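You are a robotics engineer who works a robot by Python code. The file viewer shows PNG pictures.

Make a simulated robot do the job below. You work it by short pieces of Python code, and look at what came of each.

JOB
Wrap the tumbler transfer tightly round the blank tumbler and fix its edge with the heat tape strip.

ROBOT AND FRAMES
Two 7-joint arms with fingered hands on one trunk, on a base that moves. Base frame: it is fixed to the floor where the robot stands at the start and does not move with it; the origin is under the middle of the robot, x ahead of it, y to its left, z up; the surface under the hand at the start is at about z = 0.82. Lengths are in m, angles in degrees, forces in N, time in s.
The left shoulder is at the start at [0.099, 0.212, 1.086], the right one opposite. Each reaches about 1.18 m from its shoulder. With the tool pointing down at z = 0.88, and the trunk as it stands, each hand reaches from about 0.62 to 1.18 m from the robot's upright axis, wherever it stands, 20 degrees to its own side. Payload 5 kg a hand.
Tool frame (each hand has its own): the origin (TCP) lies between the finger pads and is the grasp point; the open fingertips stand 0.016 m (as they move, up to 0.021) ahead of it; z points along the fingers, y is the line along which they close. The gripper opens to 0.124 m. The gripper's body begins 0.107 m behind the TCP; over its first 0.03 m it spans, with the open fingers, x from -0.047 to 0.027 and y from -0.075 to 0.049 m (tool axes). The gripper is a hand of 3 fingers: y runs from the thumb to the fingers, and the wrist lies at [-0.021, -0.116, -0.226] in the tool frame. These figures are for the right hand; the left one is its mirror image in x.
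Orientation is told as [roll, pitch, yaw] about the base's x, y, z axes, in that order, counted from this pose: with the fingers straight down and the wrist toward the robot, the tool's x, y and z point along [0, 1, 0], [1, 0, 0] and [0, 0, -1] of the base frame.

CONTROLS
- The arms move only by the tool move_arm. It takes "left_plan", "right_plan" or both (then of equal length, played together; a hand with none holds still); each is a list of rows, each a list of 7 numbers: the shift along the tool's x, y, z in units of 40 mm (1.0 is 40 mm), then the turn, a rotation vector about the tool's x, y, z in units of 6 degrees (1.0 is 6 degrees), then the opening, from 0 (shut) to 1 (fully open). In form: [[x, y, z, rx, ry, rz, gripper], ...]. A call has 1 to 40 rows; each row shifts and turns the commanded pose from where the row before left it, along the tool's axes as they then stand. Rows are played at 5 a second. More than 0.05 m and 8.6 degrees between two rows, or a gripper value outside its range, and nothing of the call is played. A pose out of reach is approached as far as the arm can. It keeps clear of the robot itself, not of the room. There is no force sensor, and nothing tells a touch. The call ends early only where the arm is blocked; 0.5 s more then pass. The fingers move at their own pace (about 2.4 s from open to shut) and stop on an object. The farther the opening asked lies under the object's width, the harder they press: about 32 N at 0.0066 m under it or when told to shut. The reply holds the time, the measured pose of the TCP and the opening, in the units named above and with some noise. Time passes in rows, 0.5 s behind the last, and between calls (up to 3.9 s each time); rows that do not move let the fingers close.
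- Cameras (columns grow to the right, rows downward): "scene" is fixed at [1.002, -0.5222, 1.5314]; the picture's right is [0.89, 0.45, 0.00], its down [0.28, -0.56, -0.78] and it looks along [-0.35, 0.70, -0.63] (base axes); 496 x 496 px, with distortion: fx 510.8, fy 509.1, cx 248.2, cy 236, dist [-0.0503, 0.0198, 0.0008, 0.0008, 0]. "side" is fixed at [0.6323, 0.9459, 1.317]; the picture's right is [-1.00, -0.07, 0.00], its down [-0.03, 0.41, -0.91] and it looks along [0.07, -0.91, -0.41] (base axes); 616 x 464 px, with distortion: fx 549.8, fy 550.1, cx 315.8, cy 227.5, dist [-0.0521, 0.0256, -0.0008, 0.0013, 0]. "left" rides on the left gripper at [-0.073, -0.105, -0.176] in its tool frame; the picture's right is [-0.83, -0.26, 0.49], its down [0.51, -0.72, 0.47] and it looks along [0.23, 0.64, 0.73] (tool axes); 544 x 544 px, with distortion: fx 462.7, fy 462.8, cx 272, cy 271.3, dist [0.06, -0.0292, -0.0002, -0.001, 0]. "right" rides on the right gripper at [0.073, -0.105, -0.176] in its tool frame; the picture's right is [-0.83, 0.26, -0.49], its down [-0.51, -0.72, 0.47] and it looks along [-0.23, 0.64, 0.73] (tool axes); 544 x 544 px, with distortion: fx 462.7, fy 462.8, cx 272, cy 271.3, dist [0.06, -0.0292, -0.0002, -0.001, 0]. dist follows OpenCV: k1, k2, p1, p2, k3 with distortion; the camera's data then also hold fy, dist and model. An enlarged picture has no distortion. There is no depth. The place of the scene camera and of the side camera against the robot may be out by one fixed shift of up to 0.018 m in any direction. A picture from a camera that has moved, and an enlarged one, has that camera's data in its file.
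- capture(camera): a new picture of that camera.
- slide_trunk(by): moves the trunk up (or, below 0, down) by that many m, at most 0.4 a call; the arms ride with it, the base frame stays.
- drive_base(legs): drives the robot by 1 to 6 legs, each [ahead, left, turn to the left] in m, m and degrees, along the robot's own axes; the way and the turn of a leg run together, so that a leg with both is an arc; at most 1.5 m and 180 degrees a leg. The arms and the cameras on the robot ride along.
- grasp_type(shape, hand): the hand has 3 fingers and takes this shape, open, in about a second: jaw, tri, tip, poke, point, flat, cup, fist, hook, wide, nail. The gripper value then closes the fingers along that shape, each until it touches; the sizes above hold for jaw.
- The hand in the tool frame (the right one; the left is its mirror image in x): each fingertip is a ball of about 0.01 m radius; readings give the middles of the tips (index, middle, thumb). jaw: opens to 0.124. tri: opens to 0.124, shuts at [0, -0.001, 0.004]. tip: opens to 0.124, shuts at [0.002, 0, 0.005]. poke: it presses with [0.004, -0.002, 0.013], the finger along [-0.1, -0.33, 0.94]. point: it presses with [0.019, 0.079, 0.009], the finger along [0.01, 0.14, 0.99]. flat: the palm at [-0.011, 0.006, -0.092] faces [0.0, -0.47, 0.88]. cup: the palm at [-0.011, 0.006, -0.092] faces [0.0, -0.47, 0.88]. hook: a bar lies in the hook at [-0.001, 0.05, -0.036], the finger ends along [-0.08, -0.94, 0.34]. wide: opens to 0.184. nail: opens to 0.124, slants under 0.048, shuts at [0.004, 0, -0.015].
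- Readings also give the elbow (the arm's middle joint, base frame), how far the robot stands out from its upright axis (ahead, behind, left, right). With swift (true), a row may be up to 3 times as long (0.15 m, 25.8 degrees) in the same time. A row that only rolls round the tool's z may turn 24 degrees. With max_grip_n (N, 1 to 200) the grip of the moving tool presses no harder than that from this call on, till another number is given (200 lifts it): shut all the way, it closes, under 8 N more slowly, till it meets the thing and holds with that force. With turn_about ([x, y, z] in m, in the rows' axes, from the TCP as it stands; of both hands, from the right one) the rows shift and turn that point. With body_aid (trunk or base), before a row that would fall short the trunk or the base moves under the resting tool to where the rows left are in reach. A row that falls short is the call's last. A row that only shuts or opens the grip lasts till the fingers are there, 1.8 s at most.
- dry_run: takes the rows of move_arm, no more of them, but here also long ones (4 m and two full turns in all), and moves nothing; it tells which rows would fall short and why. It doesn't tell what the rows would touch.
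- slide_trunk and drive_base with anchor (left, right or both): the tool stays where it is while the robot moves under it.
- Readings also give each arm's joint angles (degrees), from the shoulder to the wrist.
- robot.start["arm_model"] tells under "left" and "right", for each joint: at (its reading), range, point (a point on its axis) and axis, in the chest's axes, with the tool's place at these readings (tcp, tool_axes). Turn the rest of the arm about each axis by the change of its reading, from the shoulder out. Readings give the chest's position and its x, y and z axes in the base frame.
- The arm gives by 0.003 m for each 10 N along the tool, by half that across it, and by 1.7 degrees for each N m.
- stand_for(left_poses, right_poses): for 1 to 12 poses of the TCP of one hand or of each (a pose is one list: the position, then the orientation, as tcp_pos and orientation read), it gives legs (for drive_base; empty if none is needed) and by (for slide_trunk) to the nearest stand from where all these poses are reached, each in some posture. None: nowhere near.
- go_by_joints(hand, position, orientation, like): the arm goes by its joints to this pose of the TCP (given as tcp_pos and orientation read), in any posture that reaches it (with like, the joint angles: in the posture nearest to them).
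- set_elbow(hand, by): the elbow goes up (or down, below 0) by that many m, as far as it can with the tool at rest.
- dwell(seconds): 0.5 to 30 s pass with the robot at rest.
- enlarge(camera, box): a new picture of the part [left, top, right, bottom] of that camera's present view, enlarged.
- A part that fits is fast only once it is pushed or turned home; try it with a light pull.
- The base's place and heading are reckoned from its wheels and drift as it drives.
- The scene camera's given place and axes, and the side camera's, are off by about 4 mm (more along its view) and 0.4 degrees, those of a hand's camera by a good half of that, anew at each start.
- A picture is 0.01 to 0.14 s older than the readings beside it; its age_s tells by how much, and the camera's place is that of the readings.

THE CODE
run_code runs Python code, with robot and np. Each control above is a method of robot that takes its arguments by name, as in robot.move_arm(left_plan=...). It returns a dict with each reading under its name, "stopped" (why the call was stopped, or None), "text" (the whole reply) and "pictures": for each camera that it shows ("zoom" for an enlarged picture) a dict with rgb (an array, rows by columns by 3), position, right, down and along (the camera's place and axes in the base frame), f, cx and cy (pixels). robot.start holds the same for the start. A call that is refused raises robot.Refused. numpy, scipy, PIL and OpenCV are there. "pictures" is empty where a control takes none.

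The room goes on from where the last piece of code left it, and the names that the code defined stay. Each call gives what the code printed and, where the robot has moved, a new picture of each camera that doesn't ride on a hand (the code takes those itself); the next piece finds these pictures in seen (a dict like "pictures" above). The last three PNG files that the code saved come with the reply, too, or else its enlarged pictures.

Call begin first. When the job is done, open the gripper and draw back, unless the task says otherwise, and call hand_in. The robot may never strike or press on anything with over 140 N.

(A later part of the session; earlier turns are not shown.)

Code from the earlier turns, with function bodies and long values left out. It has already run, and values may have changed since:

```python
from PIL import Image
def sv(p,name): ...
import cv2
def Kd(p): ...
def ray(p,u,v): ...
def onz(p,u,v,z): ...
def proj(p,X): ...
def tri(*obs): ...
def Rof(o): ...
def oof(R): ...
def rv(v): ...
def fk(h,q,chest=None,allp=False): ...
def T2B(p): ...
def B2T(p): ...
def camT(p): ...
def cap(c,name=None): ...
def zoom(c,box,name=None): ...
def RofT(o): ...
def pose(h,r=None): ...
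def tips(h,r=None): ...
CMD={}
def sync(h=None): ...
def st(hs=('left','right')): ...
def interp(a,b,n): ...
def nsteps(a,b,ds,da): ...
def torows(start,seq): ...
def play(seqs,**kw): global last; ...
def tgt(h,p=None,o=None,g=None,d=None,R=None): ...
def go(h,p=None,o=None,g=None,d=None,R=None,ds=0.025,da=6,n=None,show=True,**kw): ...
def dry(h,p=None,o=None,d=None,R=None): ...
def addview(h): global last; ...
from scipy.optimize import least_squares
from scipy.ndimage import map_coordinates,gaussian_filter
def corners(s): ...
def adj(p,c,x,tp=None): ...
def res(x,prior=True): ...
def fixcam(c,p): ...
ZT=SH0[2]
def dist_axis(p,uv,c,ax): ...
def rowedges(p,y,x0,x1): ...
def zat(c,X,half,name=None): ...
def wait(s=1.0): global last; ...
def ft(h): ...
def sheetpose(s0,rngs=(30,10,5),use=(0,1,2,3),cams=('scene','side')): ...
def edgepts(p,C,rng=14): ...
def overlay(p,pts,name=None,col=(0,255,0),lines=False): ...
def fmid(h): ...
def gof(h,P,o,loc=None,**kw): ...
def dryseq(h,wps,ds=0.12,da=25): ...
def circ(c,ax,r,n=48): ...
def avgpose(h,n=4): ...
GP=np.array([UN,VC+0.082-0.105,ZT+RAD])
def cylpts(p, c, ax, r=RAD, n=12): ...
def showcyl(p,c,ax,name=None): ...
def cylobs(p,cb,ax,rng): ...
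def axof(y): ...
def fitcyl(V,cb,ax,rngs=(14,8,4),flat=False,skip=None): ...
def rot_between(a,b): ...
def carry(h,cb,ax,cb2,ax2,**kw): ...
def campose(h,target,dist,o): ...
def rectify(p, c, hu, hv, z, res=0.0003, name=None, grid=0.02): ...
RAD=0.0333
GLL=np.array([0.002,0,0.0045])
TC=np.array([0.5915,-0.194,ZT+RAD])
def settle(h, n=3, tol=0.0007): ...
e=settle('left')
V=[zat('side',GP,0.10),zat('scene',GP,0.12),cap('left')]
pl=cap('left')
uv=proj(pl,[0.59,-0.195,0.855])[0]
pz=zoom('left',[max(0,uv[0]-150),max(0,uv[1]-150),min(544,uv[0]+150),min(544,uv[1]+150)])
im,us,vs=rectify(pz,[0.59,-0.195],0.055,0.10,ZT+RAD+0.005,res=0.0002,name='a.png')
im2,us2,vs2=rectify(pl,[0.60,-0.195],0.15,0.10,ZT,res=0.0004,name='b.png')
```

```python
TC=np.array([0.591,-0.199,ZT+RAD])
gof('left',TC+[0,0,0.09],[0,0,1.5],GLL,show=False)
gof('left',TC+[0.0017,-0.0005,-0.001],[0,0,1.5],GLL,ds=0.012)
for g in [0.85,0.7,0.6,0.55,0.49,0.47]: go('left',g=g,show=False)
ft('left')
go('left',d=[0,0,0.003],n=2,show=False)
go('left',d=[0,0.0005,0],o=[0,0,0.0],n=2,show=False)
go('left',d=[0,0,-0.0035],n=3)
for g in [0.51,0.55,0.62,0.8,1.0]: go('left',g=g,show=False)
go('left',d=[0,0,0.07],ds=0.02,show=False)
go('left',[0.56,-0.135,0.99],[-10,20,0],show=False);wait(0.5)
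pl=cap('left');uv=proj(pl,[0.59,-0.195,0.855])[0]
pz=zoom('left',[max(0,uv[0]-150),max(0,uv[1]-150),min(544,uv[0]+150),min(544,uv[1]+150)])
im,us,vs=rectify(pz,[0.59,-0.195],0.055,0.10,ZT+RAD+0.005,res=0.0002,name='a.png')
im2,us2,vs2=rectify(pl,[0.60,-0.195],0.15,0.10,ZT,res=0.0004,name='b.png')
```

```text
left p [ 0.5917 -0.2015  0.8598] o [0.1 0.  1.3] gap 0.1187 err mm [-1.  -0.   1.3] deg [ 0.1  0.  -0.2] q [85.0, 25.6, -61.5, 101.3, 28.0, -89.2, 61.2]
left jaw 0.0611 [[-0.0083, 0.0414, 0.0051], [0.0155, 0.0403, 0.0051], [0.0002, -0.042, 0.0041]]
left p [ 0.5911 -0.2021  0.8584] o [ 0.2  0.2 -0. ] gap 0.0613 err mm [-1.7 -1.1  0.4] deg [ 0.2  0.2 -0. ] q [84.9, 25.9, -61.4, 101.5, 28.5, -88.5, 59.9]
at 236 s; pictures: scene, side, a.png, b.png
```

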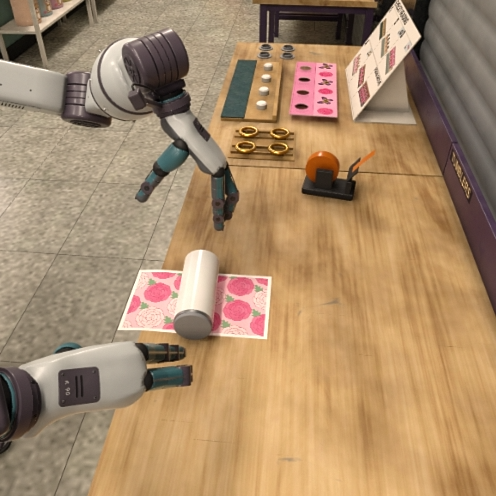

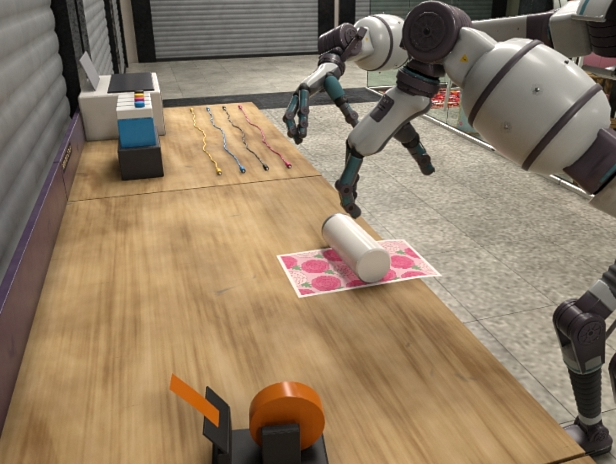

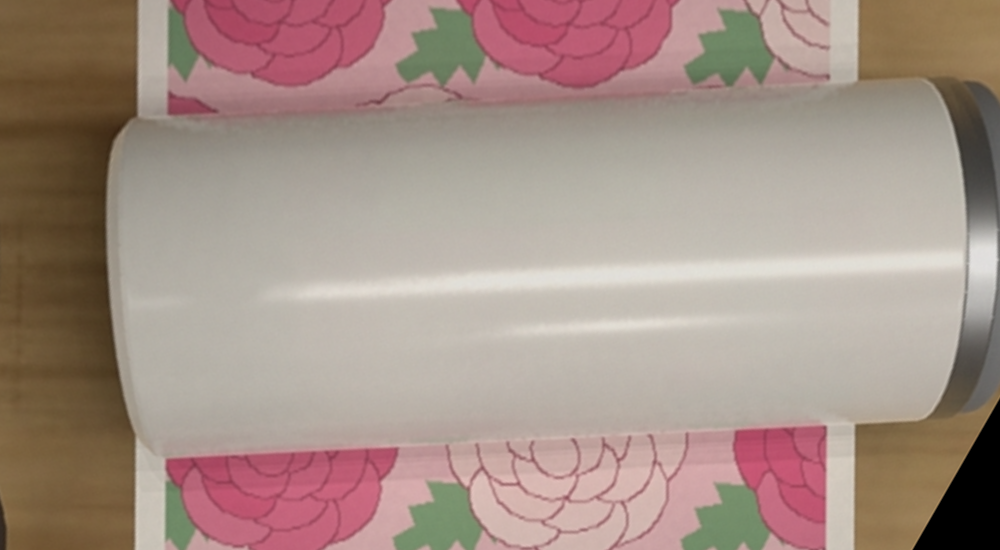

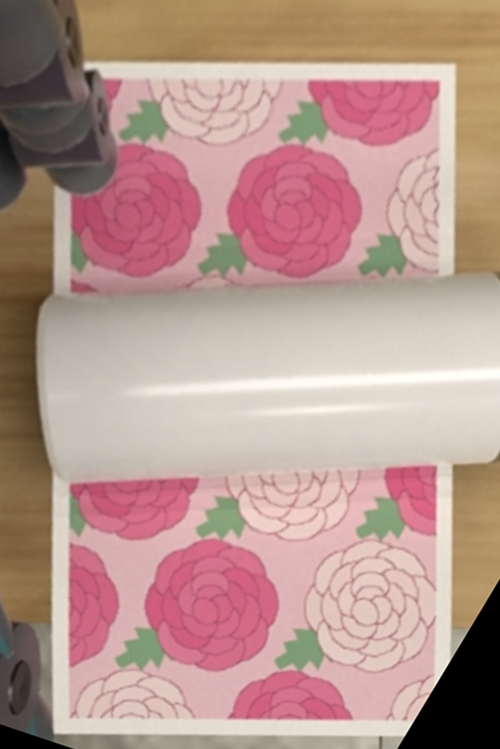

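```python
A=zat('scene',[0.59,-0.2,0.855],0.11);B=zat('side',[0.59,-0.2,0.855],0.09)
wait(8)
A2=zat('scene',[0.59,-0.2,0.855],0.11);B2=zat('side',[0.59,-0.2,0.855],0.09)
def diff(a,b): return np.clip(128+2*(np.asarray(b['rgb']).astype(float)-np.asarray(a['rgb'])),0,255).astype(np.uint8)
def hcat(*ims,name='m.png'):
    ims=[np.asarray(i['rgb'] if isinstance(i,dict) else i).astype(np.uint8) for i in ims];h=min(i.shape[0] for i in ims)
    Image.fromarray(np.hstack([cv2.resize(i,(int(i.shape[1]*h/i.shape[0]),h),interpolation=cv2.INTER_AREA) for i in ims])).save(name)
hcat(diff(A,A2),diff(B,B2))
```

```text
at 246 s; pictures: scene, side, m.png
```

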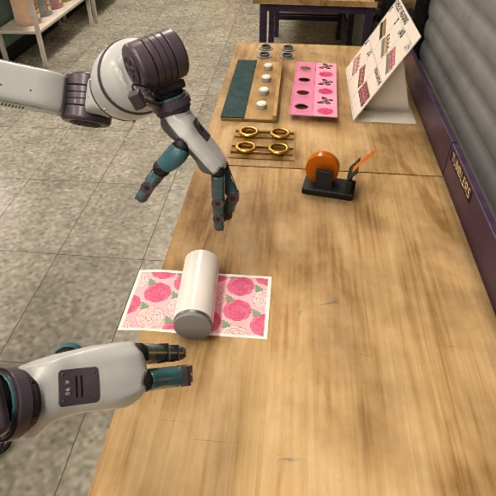

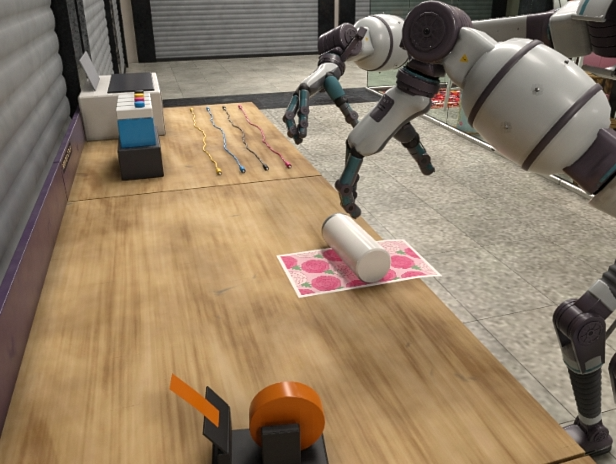

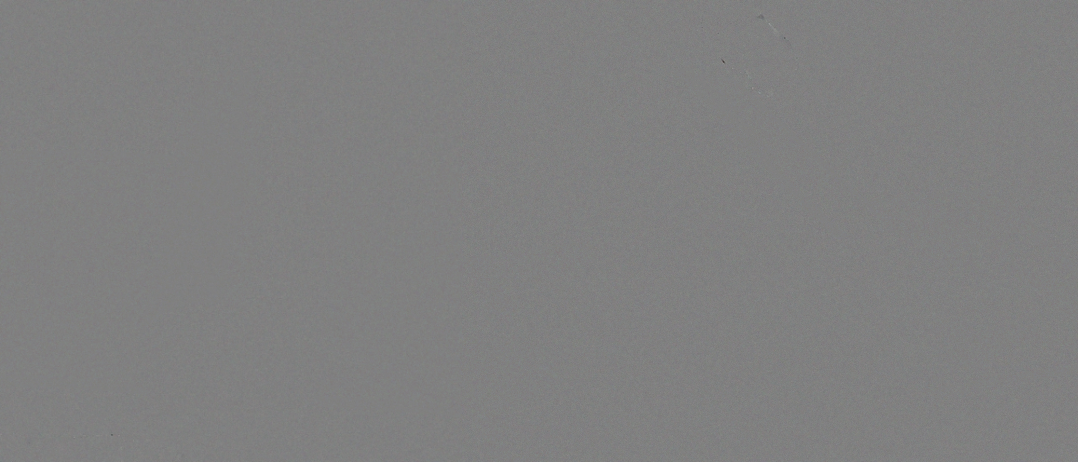

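```python
def fitend(p,c,ax,r,angs,rngs=(14,7,3),free=(0,1)):
    im=np.stack([gaussian_filter(np.asarray(p['rgb'])[...,k].astype(float),0.9) for k in range(3)],-1);H,W=im.shape[:2];c=np.array(c,float)
    e1=np.cross(ax,[0,0,1.]);e1/=np.linalg.norm(e1);e1*=np.sign(e1[0]);e2=np.array([0,0,1.]);an=np.radians(angs)
    P0=lambda c,a:c+r*(np.outer(-np.sin(a),e1)+np.outer(-np.cos(a),e2))
    for rg in rngs:
        A=proj(p,P0(c,an));B=proj(p,P0(c,an+0.01));O=[]
        for j,(a,b) in enumerate(zip(A,B)):
            n=np.array([-(b-a)[1],(b-a)[0]]);n/=np.linalg.norm(n);s=np.arange(-rg,rg+.01,.5);P=a+np.outer(s,n)
            v=np.stack([map_coordinates(im[...,k],[P[:,1],P[:,0]],order=1) for k in range(3)],-1);g=np.linalg.norm(np.gradient(v,axis=0),axis=1);k=np.argmax(g)
            if g[k]>2 and 0<k<len(s)-1:O.append((j,P[k],n))
        def f(y):
            cc=c.copy();cc[list(free)]=y;uv=proj(p,P0(cc,an));return [(uv[j]-P)@n for j,P,n in O]
        so=least_squares(f,c[list(free)],loss='cauchy',f_scale=max(1,rg/5),x_scale=0.01);c[list(free)]=so.x
    return c,P0(c,an)
EB=np.array([0.5874,-0.1236,ZT+RAD]);EL=np.array([0.596,-0.290,ZT+RAD])
def ends(tag='',save=False,dz=0):
    global EB,EL
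    ax=EL-EB;ax/=np.linalg.norm(ax);EB[2]=EL[2]=ZT+RAD+dz
    a=zat('side',EB,0.06);b=zat('scene',EL,0.06)
    EB,pa=fitend(a,EB,ax,0.0315,np.arange(-80,110,8));EL,pb=fitend(b,EL,ax,0.031,np.arange(-100,100,8))
    print(tag,'bottom',EB[:2],'lid',EL[:2],'yaw',round(np.degrees(np.arctan2(EL[0]-EB[0],EB[1]-EL[1])),2))
    if save: hcat(overlay(a,pa),overlay(b,pb))
ends('rest',True)
```

```text
rest bottom [ 0.5852 -0.1224] lid [ 0.5954 -0.2906] yaw 3.5
at 249 s; pictures: m.png
```

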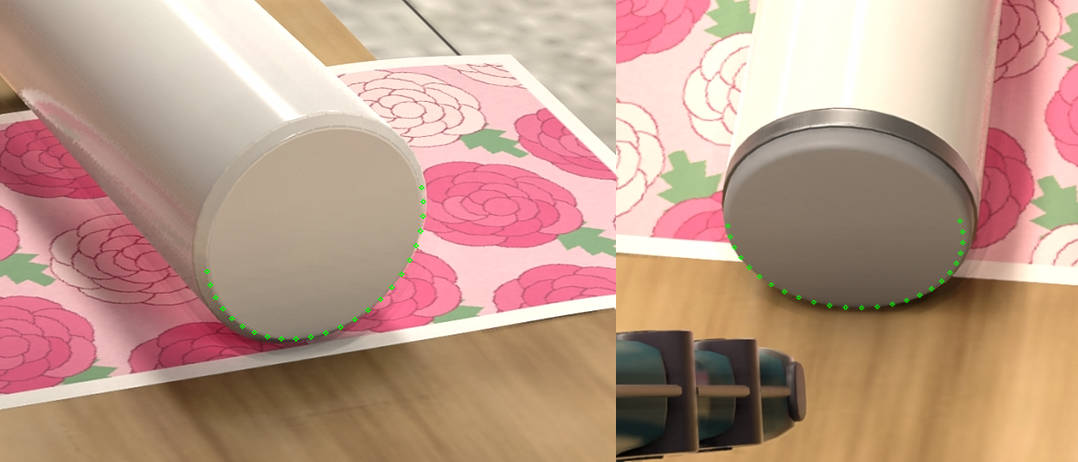

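```python
EL=np.array([0.5956,-0.2805,ZT+RAD])
def ends(tag='',save=False,dz=0,rngs=(10,5,3)):
    global EB,EL
    ax=EL-EB;ax/=np.linalg.norm(ax);EB[2]=EL[2]=ZT+RAD+dz
    a=zat('side',EB,0.06);b=zat('scene',EL,0.06)
    EB,pa=fitend(a,EB,ax,0.0305,np.arange(0,360,10),rngs);EL,pb=fitend(b,EL,ax,RAD,np.arange(96,258,6),rngs)
    print(tag,'bottom',EB[:2],'coat end',EL[:2],'yaw',round(np.degrees(np.arctan2(EL[0]-EB[0],EB[1]-EL[1])),2))
    if save: hcat(overlay(a,pa),overlay(b,pb))
EB[0]+=0.001
ends('rest',True)
TC=np.array([0.5915,-0.204,ZT+RAD])
gof('left',TC+[0,0,0.09],[0,0,2.8],GLL,show=False)
gof('left',TC+[0.0017,-0.0005,-0.001],[0,0,2.8],GLL,ds=0.012)
for g in [0.85,0.7,0.6,0.55,0.49,0.47]:
    go('left',g=g,show=False);ends(g,save=g==0.47);ft('left')
```

```text
rest bottom [ 0.5856 -0.1208] coat end [ 0.5948 -0.2773] yaw 3.35
left p [ 0.5916 -0.2074  0.8585] o [0.2 0.1 2.8] gap 0.1175 err mm [-1.7 -0.9  0. ] deg [ 0.2  0.1 -0. ] q [85.6, 24.9, -62.4, 100.8, 27.7, -90.2, 63.0]
0.85 bottom [ 0.5859 -0.121 ] coat end [ 0.5948 -0.2773] yaw 3.26
left jaw 0.1049 [[-0.0076, 0.0611, 0.0048], [0.0156, 0.063, 0.0049], [0.0002, -0.0621, 0.0043]]
0.7 bottom [ 0.5857 -0.1209] coat end [ 0.5948 -0.2773] yaw 3.33
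left jaw 0.0881 [[-0.0077, 0.0528, 0.005], [0.0154, 0.0533, 0.0051], [0.0002, -0.0544, 0.0044]]
0.6 bottom [ 0.5858 -0.1209] coat end [ 0.5948 -0.2773] yaw 3.3
left jaw 0.0753 [[-0.0092, 0.0453, 0.0053], [0.0149, 0.0459, 0.0052], [0.0004, -0.0494, 0.0037]]
0.55 bottom [ 0.5883 -0.1209] coat end [ 0.5954 -0.2771] yaw 2.59
left jaw 0.0687 [[-0.0086, 0.0438, 0.0051], [0.0144, 0.044, 0.0052], [-0.0001, -0.0443, 0.0037]]
0.49 bottom [ 0.589  -0.1211] coat end [ 0.5959 -0.2772] yaw 2.52
left jaw 0.0627 [[-0.0091, 0.042, 0.0051], [0.015, 0.0429, 0.0048], [0.0003, -0.0408, 0.0038]]
0.47 bottom [ 0.5886 -0.121 ] coat end [ 0.5961 -0.2772] yaw 2.77
left jaw 0.0623 [[-0.0074, 0.0412, 0.0052], [0.0159, 0.0419, 0.0044], [-0.0003, -0.0419, 0.004]]
at 261 s; pictures: scene, side, m.png
```

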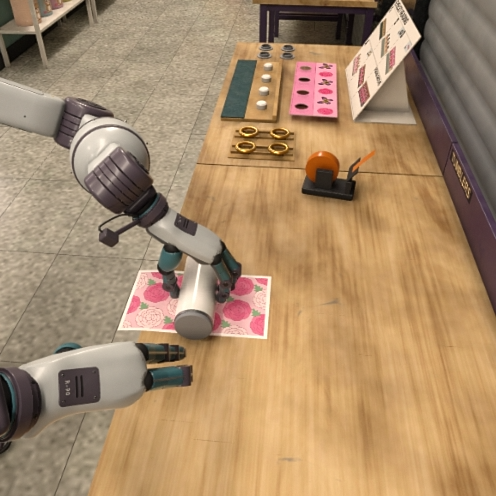

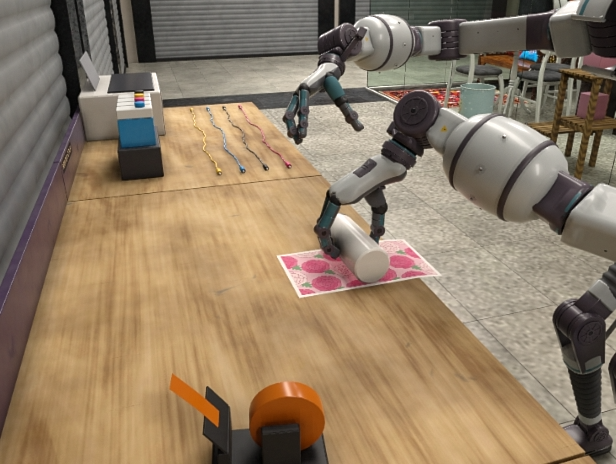

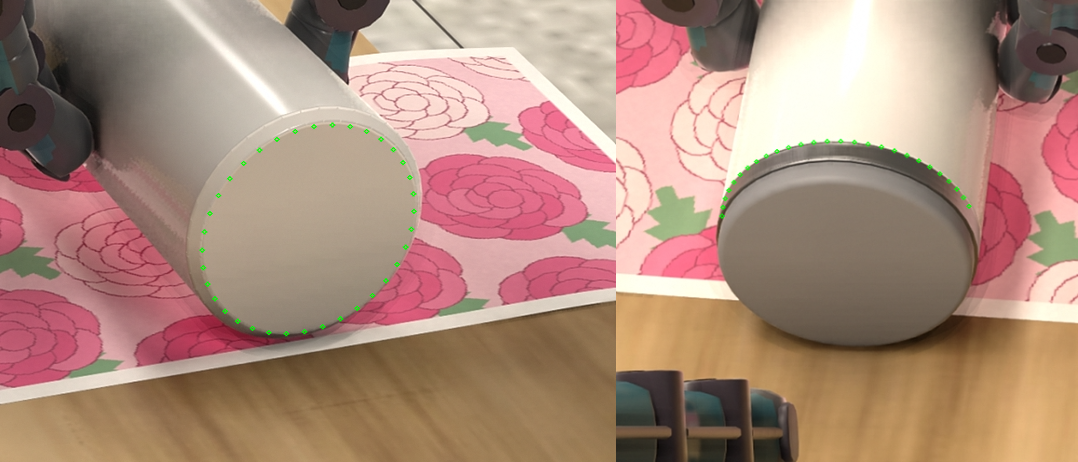

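```python
go('left',d=[0,0,0.003],n=2,show=False);ends('lift',dz=0.003)
go('left',d=[0,0.007,0],o=[0,0,0.2],n=3,show=False);EB+=[0.004,0.007,0];EL+=[-0.003,0.007,0];ends('turn',dz=0.003,rngs=(16,6,3))
go('left',d=[0,0,-0.002],n=2);ends('down1',dz=0.001)
go('left',d=[0,0,-0.0015],n=2);ends('down2',save=True);ft('left')
```

```text
lift bottom [ 0.5889 -0.1188] coat end [ 0.5963 -0.2774] yaw 2.67
turn bottom [ 0.5906 -0.1144] coat end [ 0.5927 -0.2689] yaw 0.79
left p [ 0.5922 -0.2014  0.8599] o [0.1 0.1 0.4] gap 0.0622 err mm [-1.1 -1.9  0.4] deg [0.1 0.1 0.2] q [85.5, 26.1, -61.9, 101.5, 28.9, -88.6, 60.5]
down1 bottom [ 0.5917 -0.1153] coat end [ 0.5919 -0.2686] yaw 0.05
left p [ 0.5919 -0.2003  0.8579] o [0.1 0.1 0.4] gap 0.0622 err mm [-1.4 -0.8 -0.1] deg [0.1 0.1 0.2] q [85.4, 26.1, -61.9, 101.4, 28.8, -88.4, 60.5]
down2 bottom [ 0.5923 -0.1137] coat end [ 0.5923 -0.269 ] yaw -0.03
left jaw 0.0622 [[-0.0074, 0.0412, 0.0052], [0.0159, 0.0419, 0.0044], [-0.0003, -0.0419, 0.004]]
at 265 s; pictures: scene, side, m.png
```

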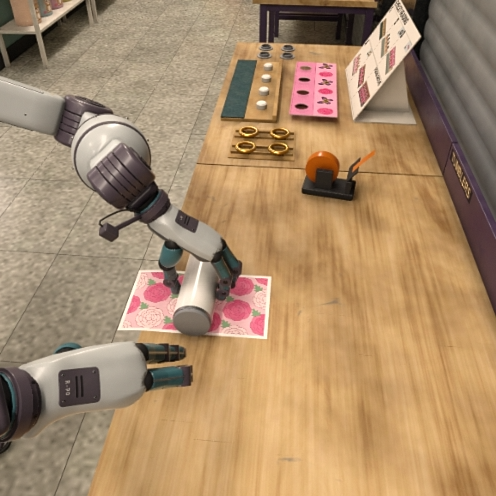

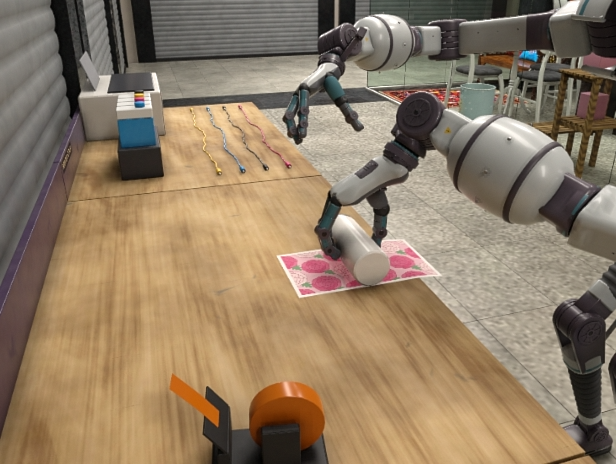

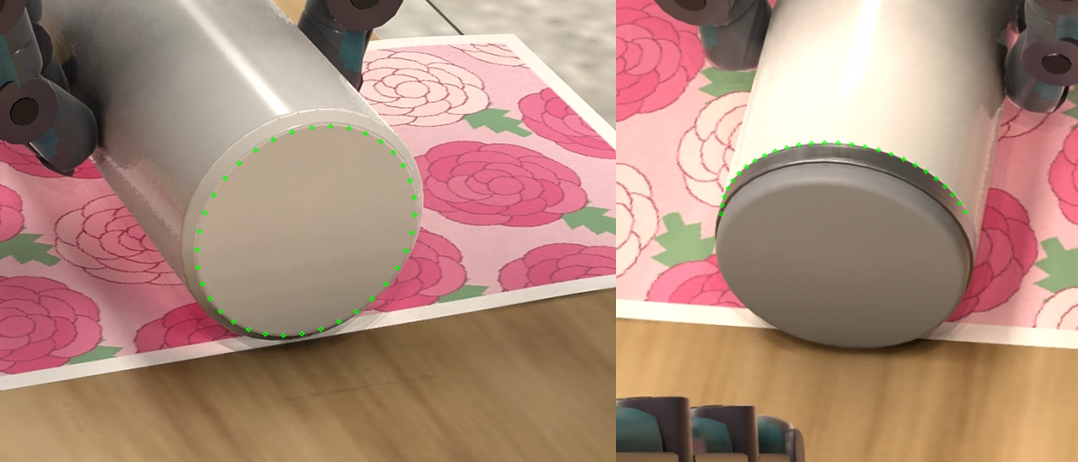

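```python
for g in [0.50,0.53,0.56,0.60,0.66]:
    go('left',g=g,show=False);ends(g);ft('left')
go('left',g=0.8,show=False);ends(0.8)
go('left',g=1.0,show=False);ends(1.0,True)
```

```text
0.5 bottom [ 0.5921 -0.1132] coat end [ 0.5921 -0.2696] yaw -0.01
left jaw 0.0649 [[-0.0078, 0.0418, 0.0047], [0.0159, 0.0419, 0.0044], [-0.0004, -0.0441, 0.004]]
0.53 bottom [ 0.5917 -0.1137] coat end [ 0.5921 -0.2694] yaw 0.13
left jaw 0.0666 [[-0.0083, 0.043, 0.0053], [0.0156, 0.0428, 0.0047], [-0.0004, -0.0441, 0.004]]
0.56 bottom [ 0.5913 -0.1135] coat end [ 0.5922 -0.2695] yaw 0.35
left jaw 0.0701 [[-0.0082, 0.0447, 0.005], [0.0163, 0.044, 0.0057], [0.0004, -0.0465, 0.0046]]
0.6 bottom [ 0.5917 -0.1135] coat end [ 0.5922 -0.2695] yaw 0.17
left jaw 0.0736 [[-0.0072, 0.0464, 0.005], [0.0157, 0.0472, 0.0048], [0.0, -0.0466, 0.005]]
0.66 bottom [ 0.5914 -0.1135] coat end [ 0.5923 -0.2695] yaw 0.33
left jaw 0.0816 [[-0.0096, 0.0501, 0.0048], [0.0164, 0.0508, 0.0047], [-0.0005, -0.0512, 0.0033]]
0.8 bottom [ 0.5916 -0.1135] coat end [ 0.5922 -0.2695] yaw 0.19
1.0 bottom [ 0.5914 -0.1135] coat end [ 0.5922 -0.2695] yaw 0.3
at 275 s; pictures: scene, side, m.png
```

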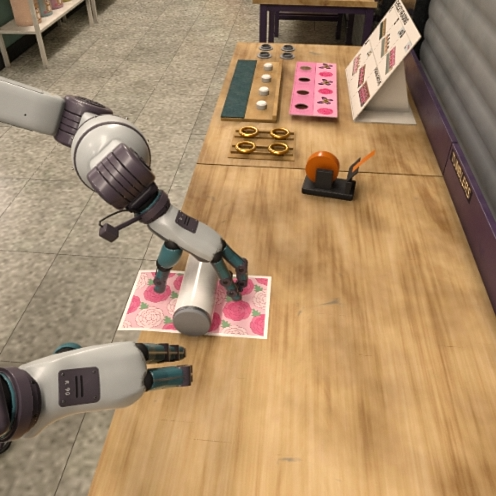

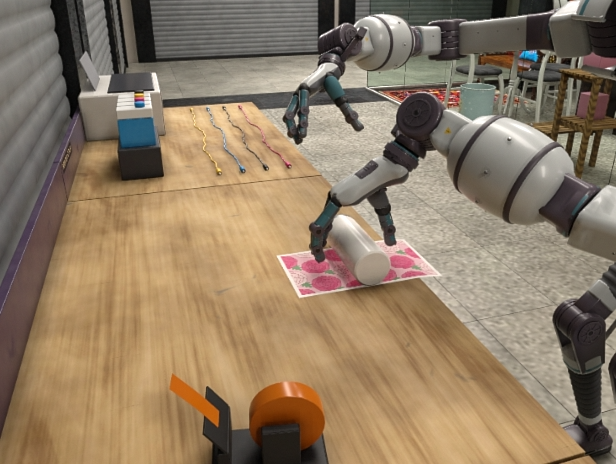

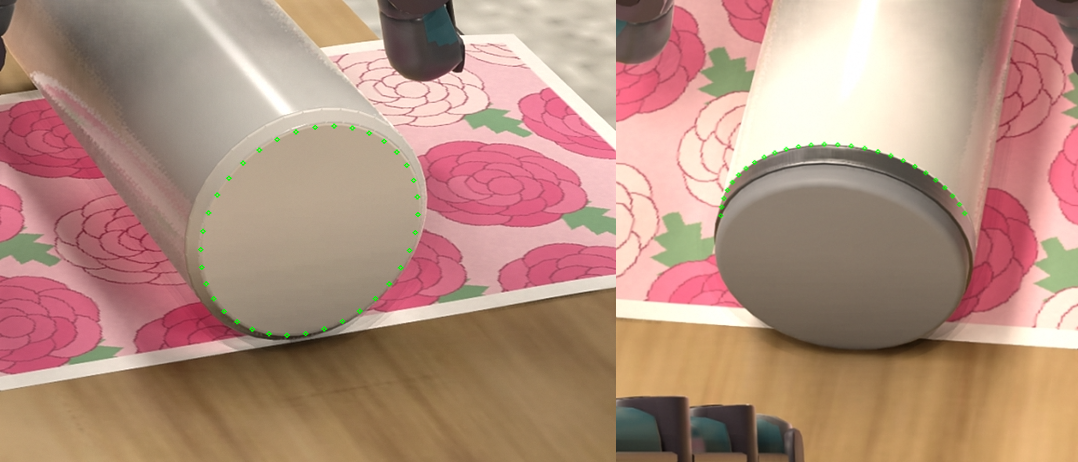

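```python
go('left',d=[0,0,0.12],ds=0.015,show=False);ends('up')
go('left',[0.48,-0.08,0.98],[0,-10,0],show=False)
wait(0.5);ft('right')
IDX=np.array([0.009,0.071,0.004])
UN=0.592
Pc=np.array([UN+RAD+0.010+0.004,-0.258,ZT+0.038])
gof('right',Pc+[0.02,-0.07,0.04],[50,0,20],IDX,show=False)
gof('right',Pc+[0.012,0,0],[50,0,20],IDX,ds=0.012,show=False)
gof('right',Pc+[0.002,0,0],[50,0,20],IDX,ds=0.005)
print(tips('right'));ends('chock')
a=zat('side',[0.57,-0.2,0.86],0.12);b=zat('scene',[0.57,-0.2,0.86],0.14);hcat(a,b)
```

```text
up bottom [ 0.5913 -0.1135] coat end [ 0.5922 -0.2695] yaw 0.32
right jaw 0.1214 [[0.0094, 0.0708, 0.004], [-0.0164, 0.0713, 0.0045], [-0.0002, -0.0721, 0.002]]
right p [ 0.5734 -0.2914  0.8569] o [50.4  0.3 20. ] gap 0.1214 err mm [-4.2 -0.8  1.6] deg [ 0.3  0.4 -0. ] q [83.4, 48.3, -66.2, 90.5, -71.5, 38.1, -166.5]
[[ 0.6369 -0.2587  0.8612]
 [ 0.6427 -0.2736  0.841 ]
 [ 0.5052 -0.3147  0.8558]]
chock bottom [ 0.5912 -0.1134] coat end [ 0.5921 -0.2695] yaw 0.33
at 288 s; pictures: scene, side, m.png
```

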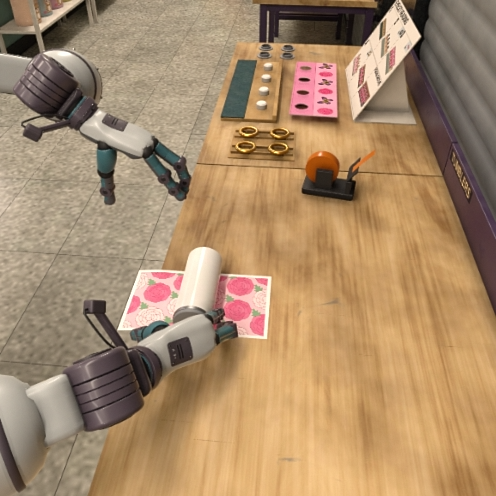

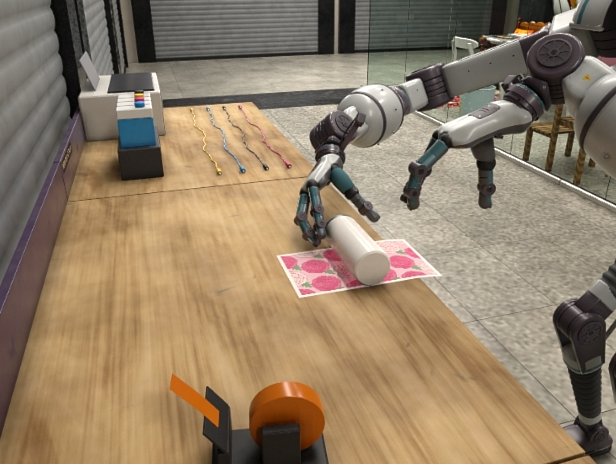

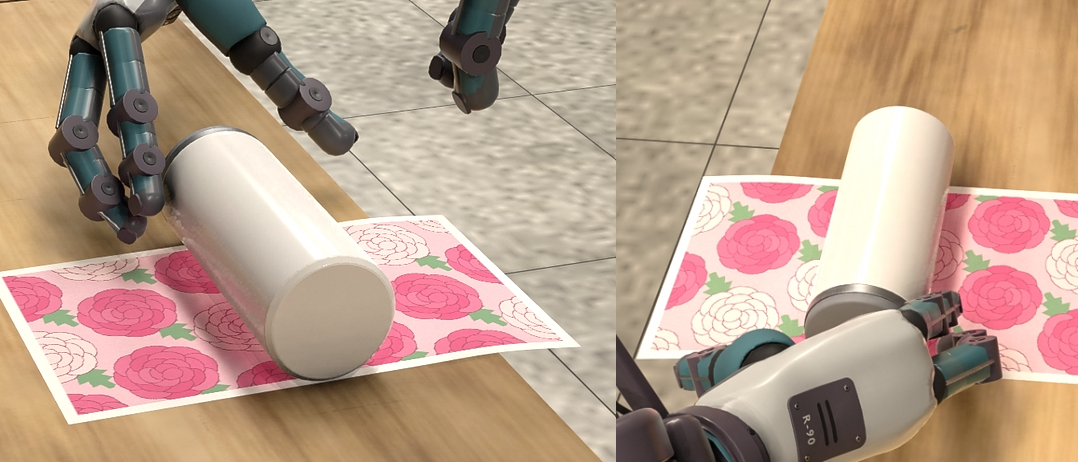

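```python
FL=np.array([0.0038,0.071,0.004]);VA=-0.195
def wp(P,o,loc): R=Rof(o);return (np.array(P)-R@loc,o)
W=[([0.44,-0.07,0.90],[0,-25,0]),([0.46,-0.07,0.83],[0,-55,0]),([0.455,-0.07,0.78],[0,-72,0]),([0.455,VA,0.78],[0,-75,0]),([0.478,VA,0.78],[0,-75,0])]
W[0]=([0.49,-0.05,0.93],[0,-25,0]);W[1]=([0.465,-0.05,0.85],[0,-50,0]);W[2]=([0.455,-0.05,0.775],[0,-72,0]);W[3]=([0.455,VA,0.775],[0,-75,0])
dryseq('left',[wp(P,o,FL) for P,o in W],ds=0.04,da=8)
```

```text
[3, 7, 10, 14, 15] every row is in reach
left fingertips at the last pose, as now bent (base frame): [[0.519, -0.022, 0.779], [0.511, 0.002, 0.78], [0.479, -0.027, 0.643]]
at 290 s; pictures: scene, side
```

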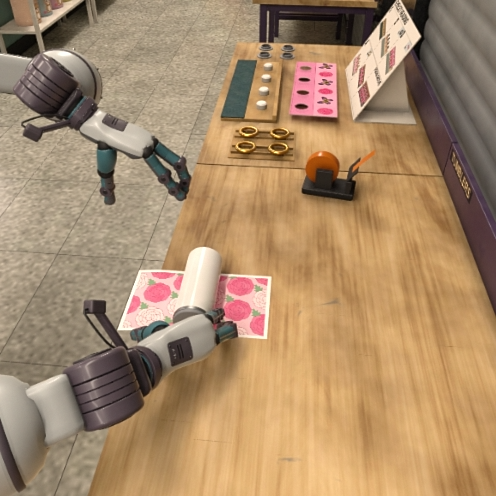

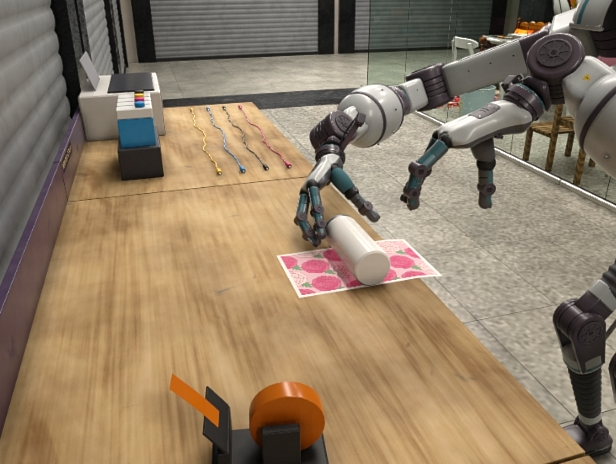

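```python
for P,o in W[:4]:
    if not gof('left',P,o,FL,ds=0.02,da=4): break
print(tips('left'))
a=zat('side',[0.50,-0.2,0.80],0.13);b=zat('scene',[0.50,-0.2,0.82],0.14);hcat(a,b);cap('left','l.png');
```

```text
left p [ 0.4211 -0.0546  0.9022] o [  0.2 -25.   -0. ] gap 0.1158 err mm [-2.8 -0.8 -1.4] deg [0.2 0.  0.1] q [68.8, 54.6, -61.8, 141.0, 1.2, -84.0, 74.1]
left p [ 0.414  -0.0571  0.7978] o [  0.1 -49.9  -0. ] gap 0.1158 err mm [-2.3 -3.3 -0.4] deg [0.1 0.1 0.1] q [51.3, 52.9, -71.1, 129.2, -51.6, -72.5, 94.6]
left p [ 0.4256 -0.0547  0.7086] o [  1. -72.  -1.] gap 0.1158 err mm [-3.7 -0.9 -0.1] deg [ 0.3 -0.  -0. ] q [46.9, 44.3, -76.1, 104.4, -87.2, -77.6, 119.2]
left p [ 0.432  -0.1986  0.7077] o [  0.4 -74.9  -0.3] gap 0.1158 err mm [-0.8  0.2  0.2] deg [0.1 0.1 0.1] q [48.6, 28.6, -78.0, 97.0, -90.6, -79.6, 111.5]
[[ 0.454  -0.2084  0.7738]
 [ 0.4553 -0.1821  0.7748]
 [ 0.4149 -0.198   0.6378]]
at 300 s; pictures: scene, side, m.png, l.png
```

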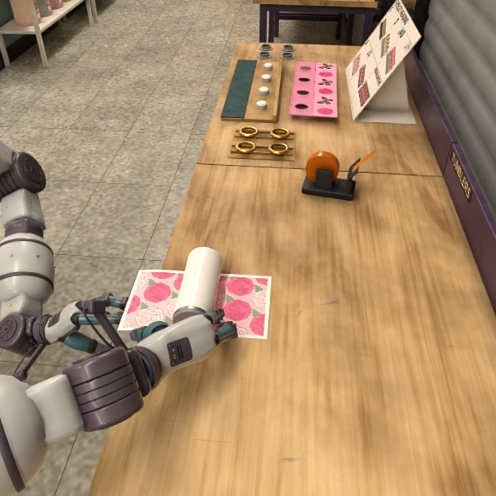

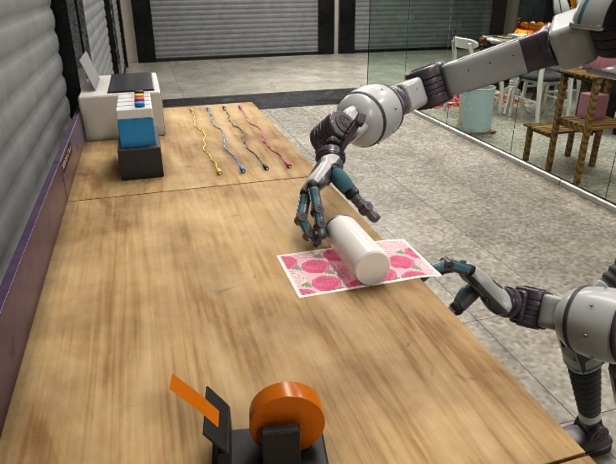

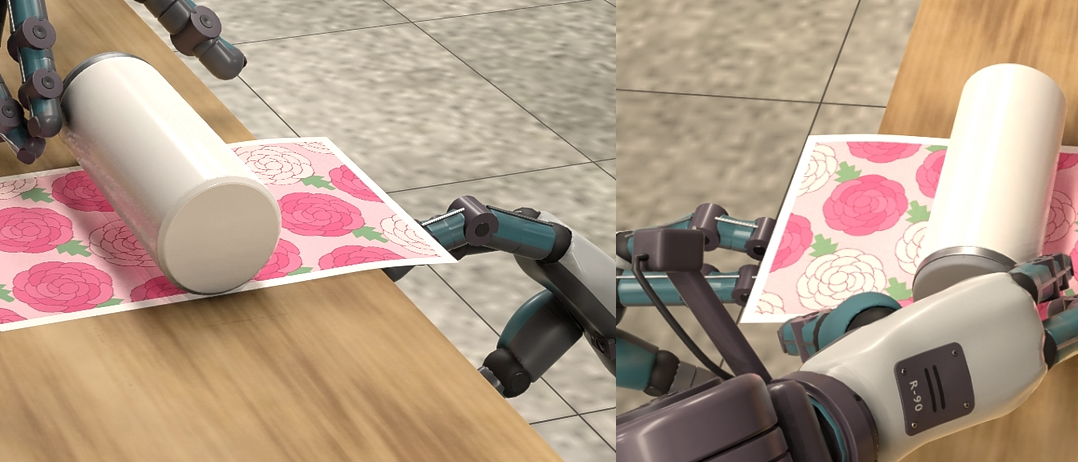

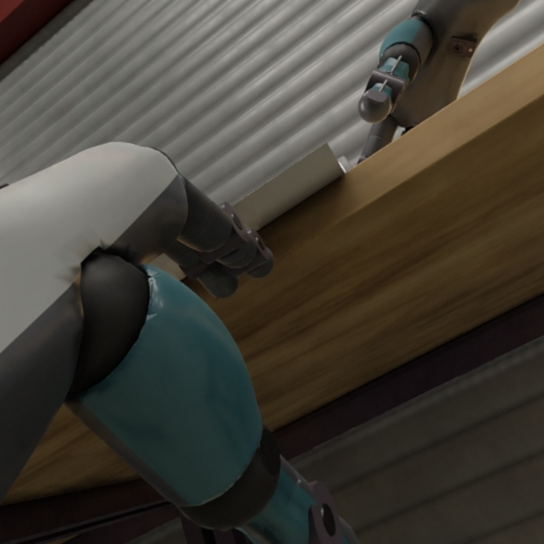

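```python
def look(name='m.png',c=(0.58,-0.195,0.865),h=0.11):
    a=zat('side',c,h);b=zat('scene',c,h*1.15);hcat(a,b,name=name);return a,b
gof('left',[0.482,VA,ZT-0.045],[0,-75,0],FL,ds=0.008,show=False)
gof('left',[0.482,VA,ZT+0.015],[0,-75,0],FL,ds=0.008);print(tips('left'))
look('0.png',(0.55,-0.195,0.85))
gof('left',[0.505,VA,ZT+0.027],[0,-66,0],FL,ds=0.006,da=2)
look('1.png',(0.55,-0.195,0.85));ends()
```

```text
left p [ 0.458 -0.198  0.768] o [  0.3 -74.9  -0.4] gap 0.1158 err mm [-1.8  0.8 -1.1] deg [ 0.1  0.1 -0.1] q [51.4, 30.4, -75.8, 103.5, -86.0, -76.6, 106.0]
[[ 0.4799 -0.2078  0.8341]
 [ 0.4814 -0.1815  0.835 ]
 [ 0.4409 -0.1974  0.6981]]
left p [ 0.4704 -0.1994  0.7846] o [  0.3 -65.8  -0.3] gap 0.1158 err mm [-2.1 -0.6 -0.8] deg [ 0.1  0.2 -0. ] q [51.8, 31.3, -72.4, 110.0, -73.4, -72.6, 97.1]
 bottom [ 0.5917 -0.1133] coat end [ 0.5919 -0.2698] yaw 0.08
at 308 s; pictures: scene, side, 0.png, 1.png
```

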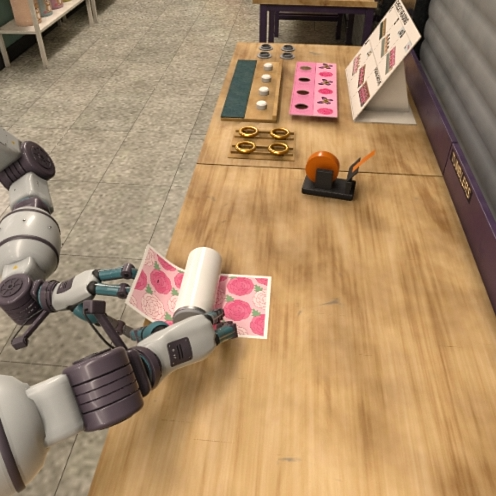

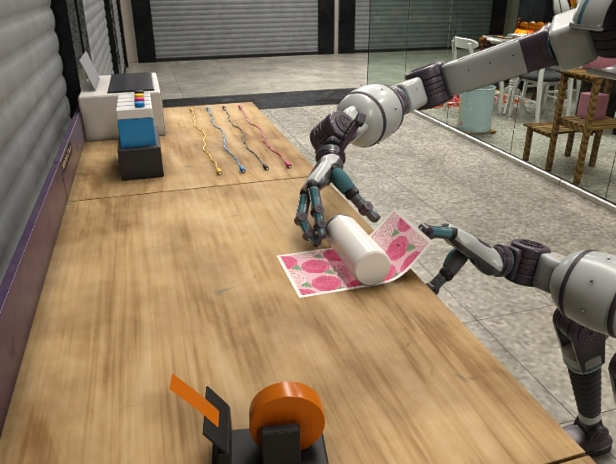

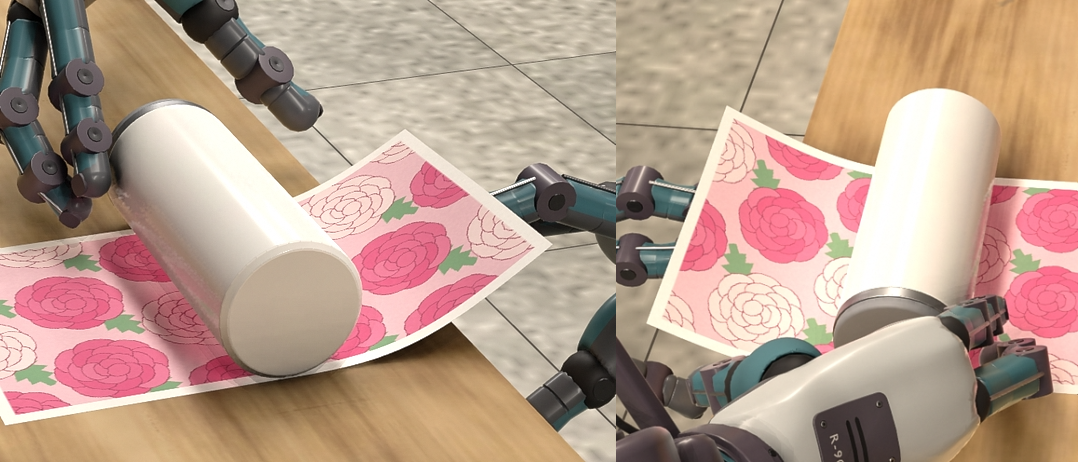

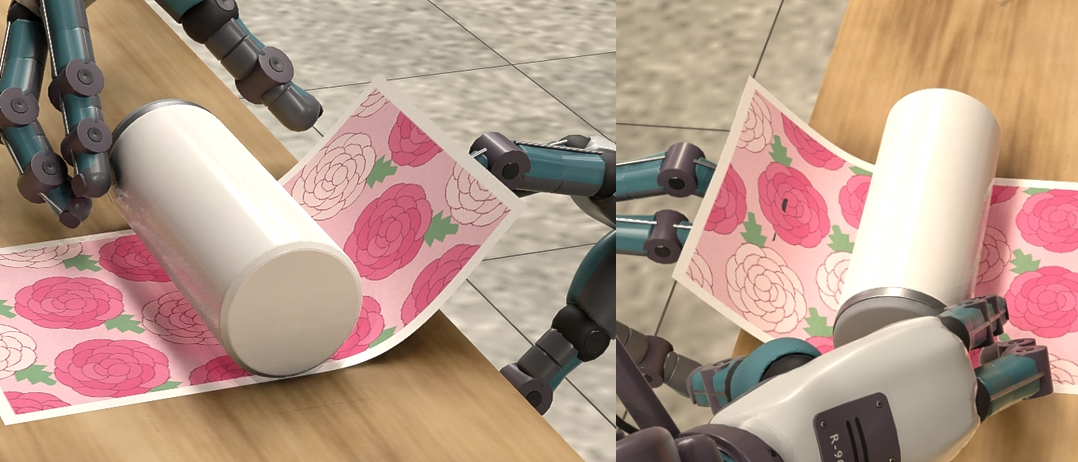

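```python
def around(uc,al,r,v=VA,zc=None):
    a=np.radians(al);return np.array([uc-r*np.sin(a),v,(ZT+RAD if zc is None else zc)-r*np.cos(a)])
gof('left',[0.53,VA,ZT+0.037],[0,-56,0],FL,ds=0.006,da=2,show=False)
gof('left',around(UN,112,0.052),[0,-46,0],FL,ds=0.006,da=2)
look('0.png',(0.57,-0.195,0.88));ends()
for al,pt in [(125,-42),(138,-38),(150,-34)]:
    gof('left',around(UN,al,0.051),[0,pt,0],FL,ds=0.005,da=2,show=False)
st(['left']);print(tips('left'))
look('1.png',(0.58,-0.195,0.88))
```

```text
left p [ 0.4904 -0.1995  0.8263] o [  0.  -45.9  -0.1] gap 0.1158 err mm [-1.1 -0.7  0.1] deg [ 0.   0.1 -0.1] q [56.8, 31.3, -65.8, 120.4, -40.9, -74.5, 76.8]
 bottom [ 0.5917 -0.1131] coat end [ 0.5923 -0.2696] yaw 0.23
left p [ 0.5036 -0.2009  0.8631] o [ -0.1 -33.9   0. ] gap 0.1158 err mm [-1.8 -2.1  0.3] deg [-0.1  0.1 -0.1] q [62.4, 29.4, -60.4, 123.4, -20.3, -81.7, 66.3]
[[ 0.5636 -0.2106  0.8986]
 [ 0.5653 -0.1843  0.8983]
 [ 0.4449 -0.2004  0.8216]]
at 318 s; pictures: scene, side, 0.png, 1.png
```

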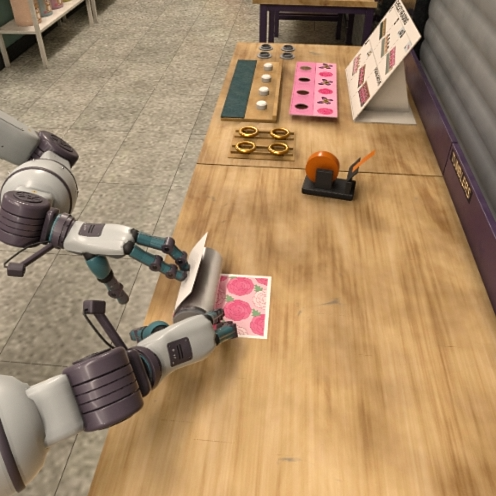

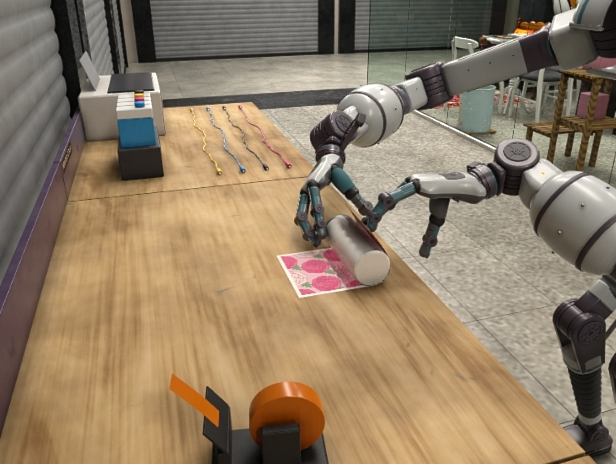

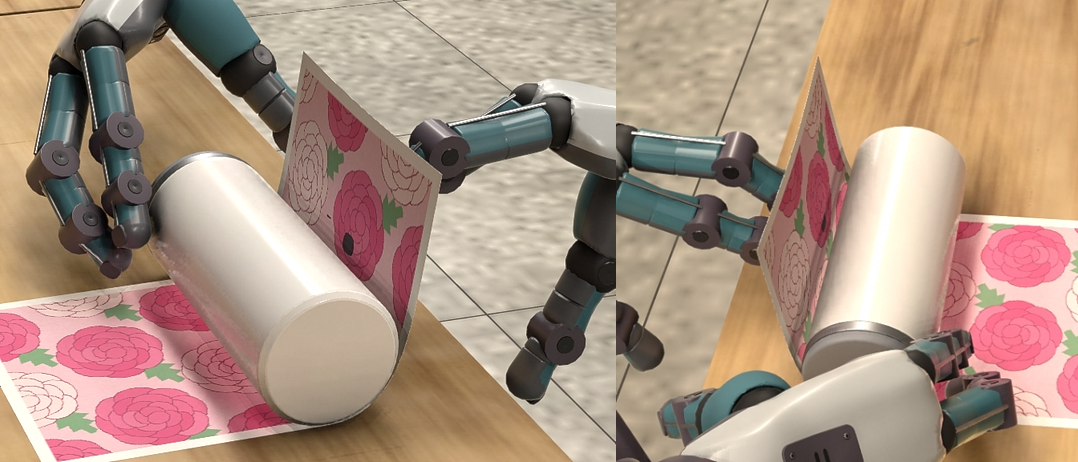

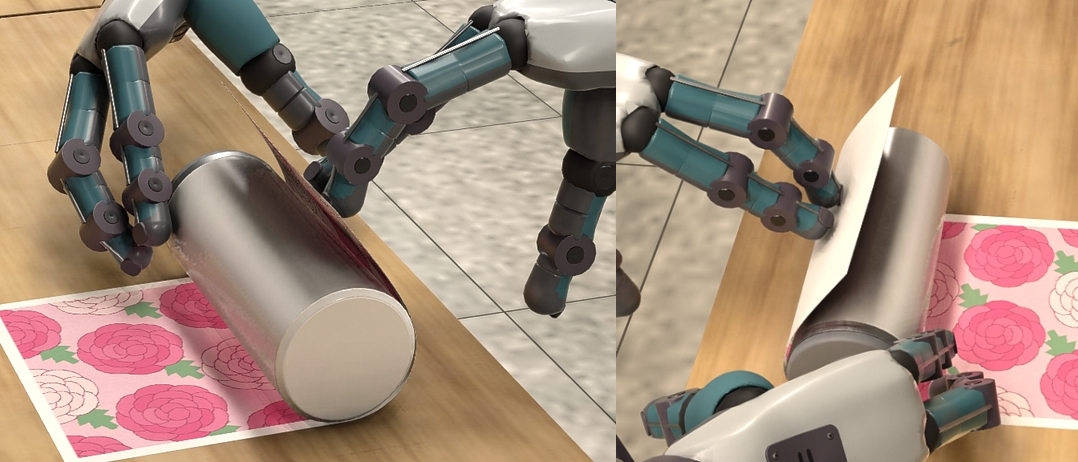

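```python
EA=np.array([0.0018,0.0015,0.0])   # command trim for the left arm's steady offset
for al,r,pt in [(160,0.049,-31),(170,0.0475,-28),(180,0.046,-25)]:
    gof('left',around(UN,al,r)+EA,[0,pt,0],FL,ds=0.004,da=2,show=False)
look('0.png',(0.59,-0.195,0.88));ends()
def tipinfo(h,uc,zc=None,n=2):
    T=[]
    for i in range(n):
        wait(0.5);T.append(tips(h))
    T=np.mean(T,0);zc=ZT+RAD if zc is None else zc
    for nm,t in zip('IMT',T):
        print('  ',h,nm,t,'alpha',round(np.degrees(np.arctan2(uc-t[0],zc-t[2]))%360,1),'r',round(np.hypot(uc-t[0],zc-t[2])*1000,1))
    return T
tipinfo('left',UN)
for r in (0.044,0.042):
    gof('left',around(UN,180,r)+EA,[0,-25,0],FL);tipinfo('left',UN)
look('1.png',(0.59,-0.195,0.88));ends()
```

```text
bottom [ 0.5928 -0.1105] coat end [ 0.5936 -0.2712] yaw 0.28
   left I [ 0.5925 -0.2087  0.8999] alpha 180.6 r 44.9
   left M [ 0.594  -0.1824  0.8995] alpha 182.6 r 44.6
   left T [ 0.4633 -0.1983  0.8422] alpha 84.3 r 129.4
left p [ 0.527  -0.1986  0.8726] o [  0.2 -25.   -0.1] gap 0.1158 err mm [-0.8 -1.3  0. ] deg [ 0.2 -0.  -0. ] q [66.8, 27.7, -56.5, 120.5, -6.6, -85.4, 61.3]
   left I [ 0.5917 -0.2084  0.8985] alpha 179.6 r 43.5
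   left M [ 0.5933 -0.1821  0.8981] alpha 181.7 r 43.1
   left T [ 0.4625 -0.198   0.8408] alpha 83.7 r 130.3
left p [ 0.5281 -0.199   0.8709] o [  0.2 -25.1   0. ] gap 0.1158 err mm [ 0.3 -1.7  0.3] deg [ 0.2 -0.1  0.1] q [66.6, 27.7, -56.5, 120.5, -6.9, -85.2, 61.4]
   left I [ 0.5938 -0.2091  0.8974] alpha 182.4 r 42.5
   left M [ 0.5951 -0.184   0.897 ] alpha 184.3 r 42.1
   left T [ 0.4632 -0.1988  0.8384] alpha 82.7 r 129.9
 bottom [ 0.5936 -0.1099] coat end [ 0.5932 -0.2735] yaw -0.12
at 329 s; pictures: scene, side, 0.png, 1.png
```

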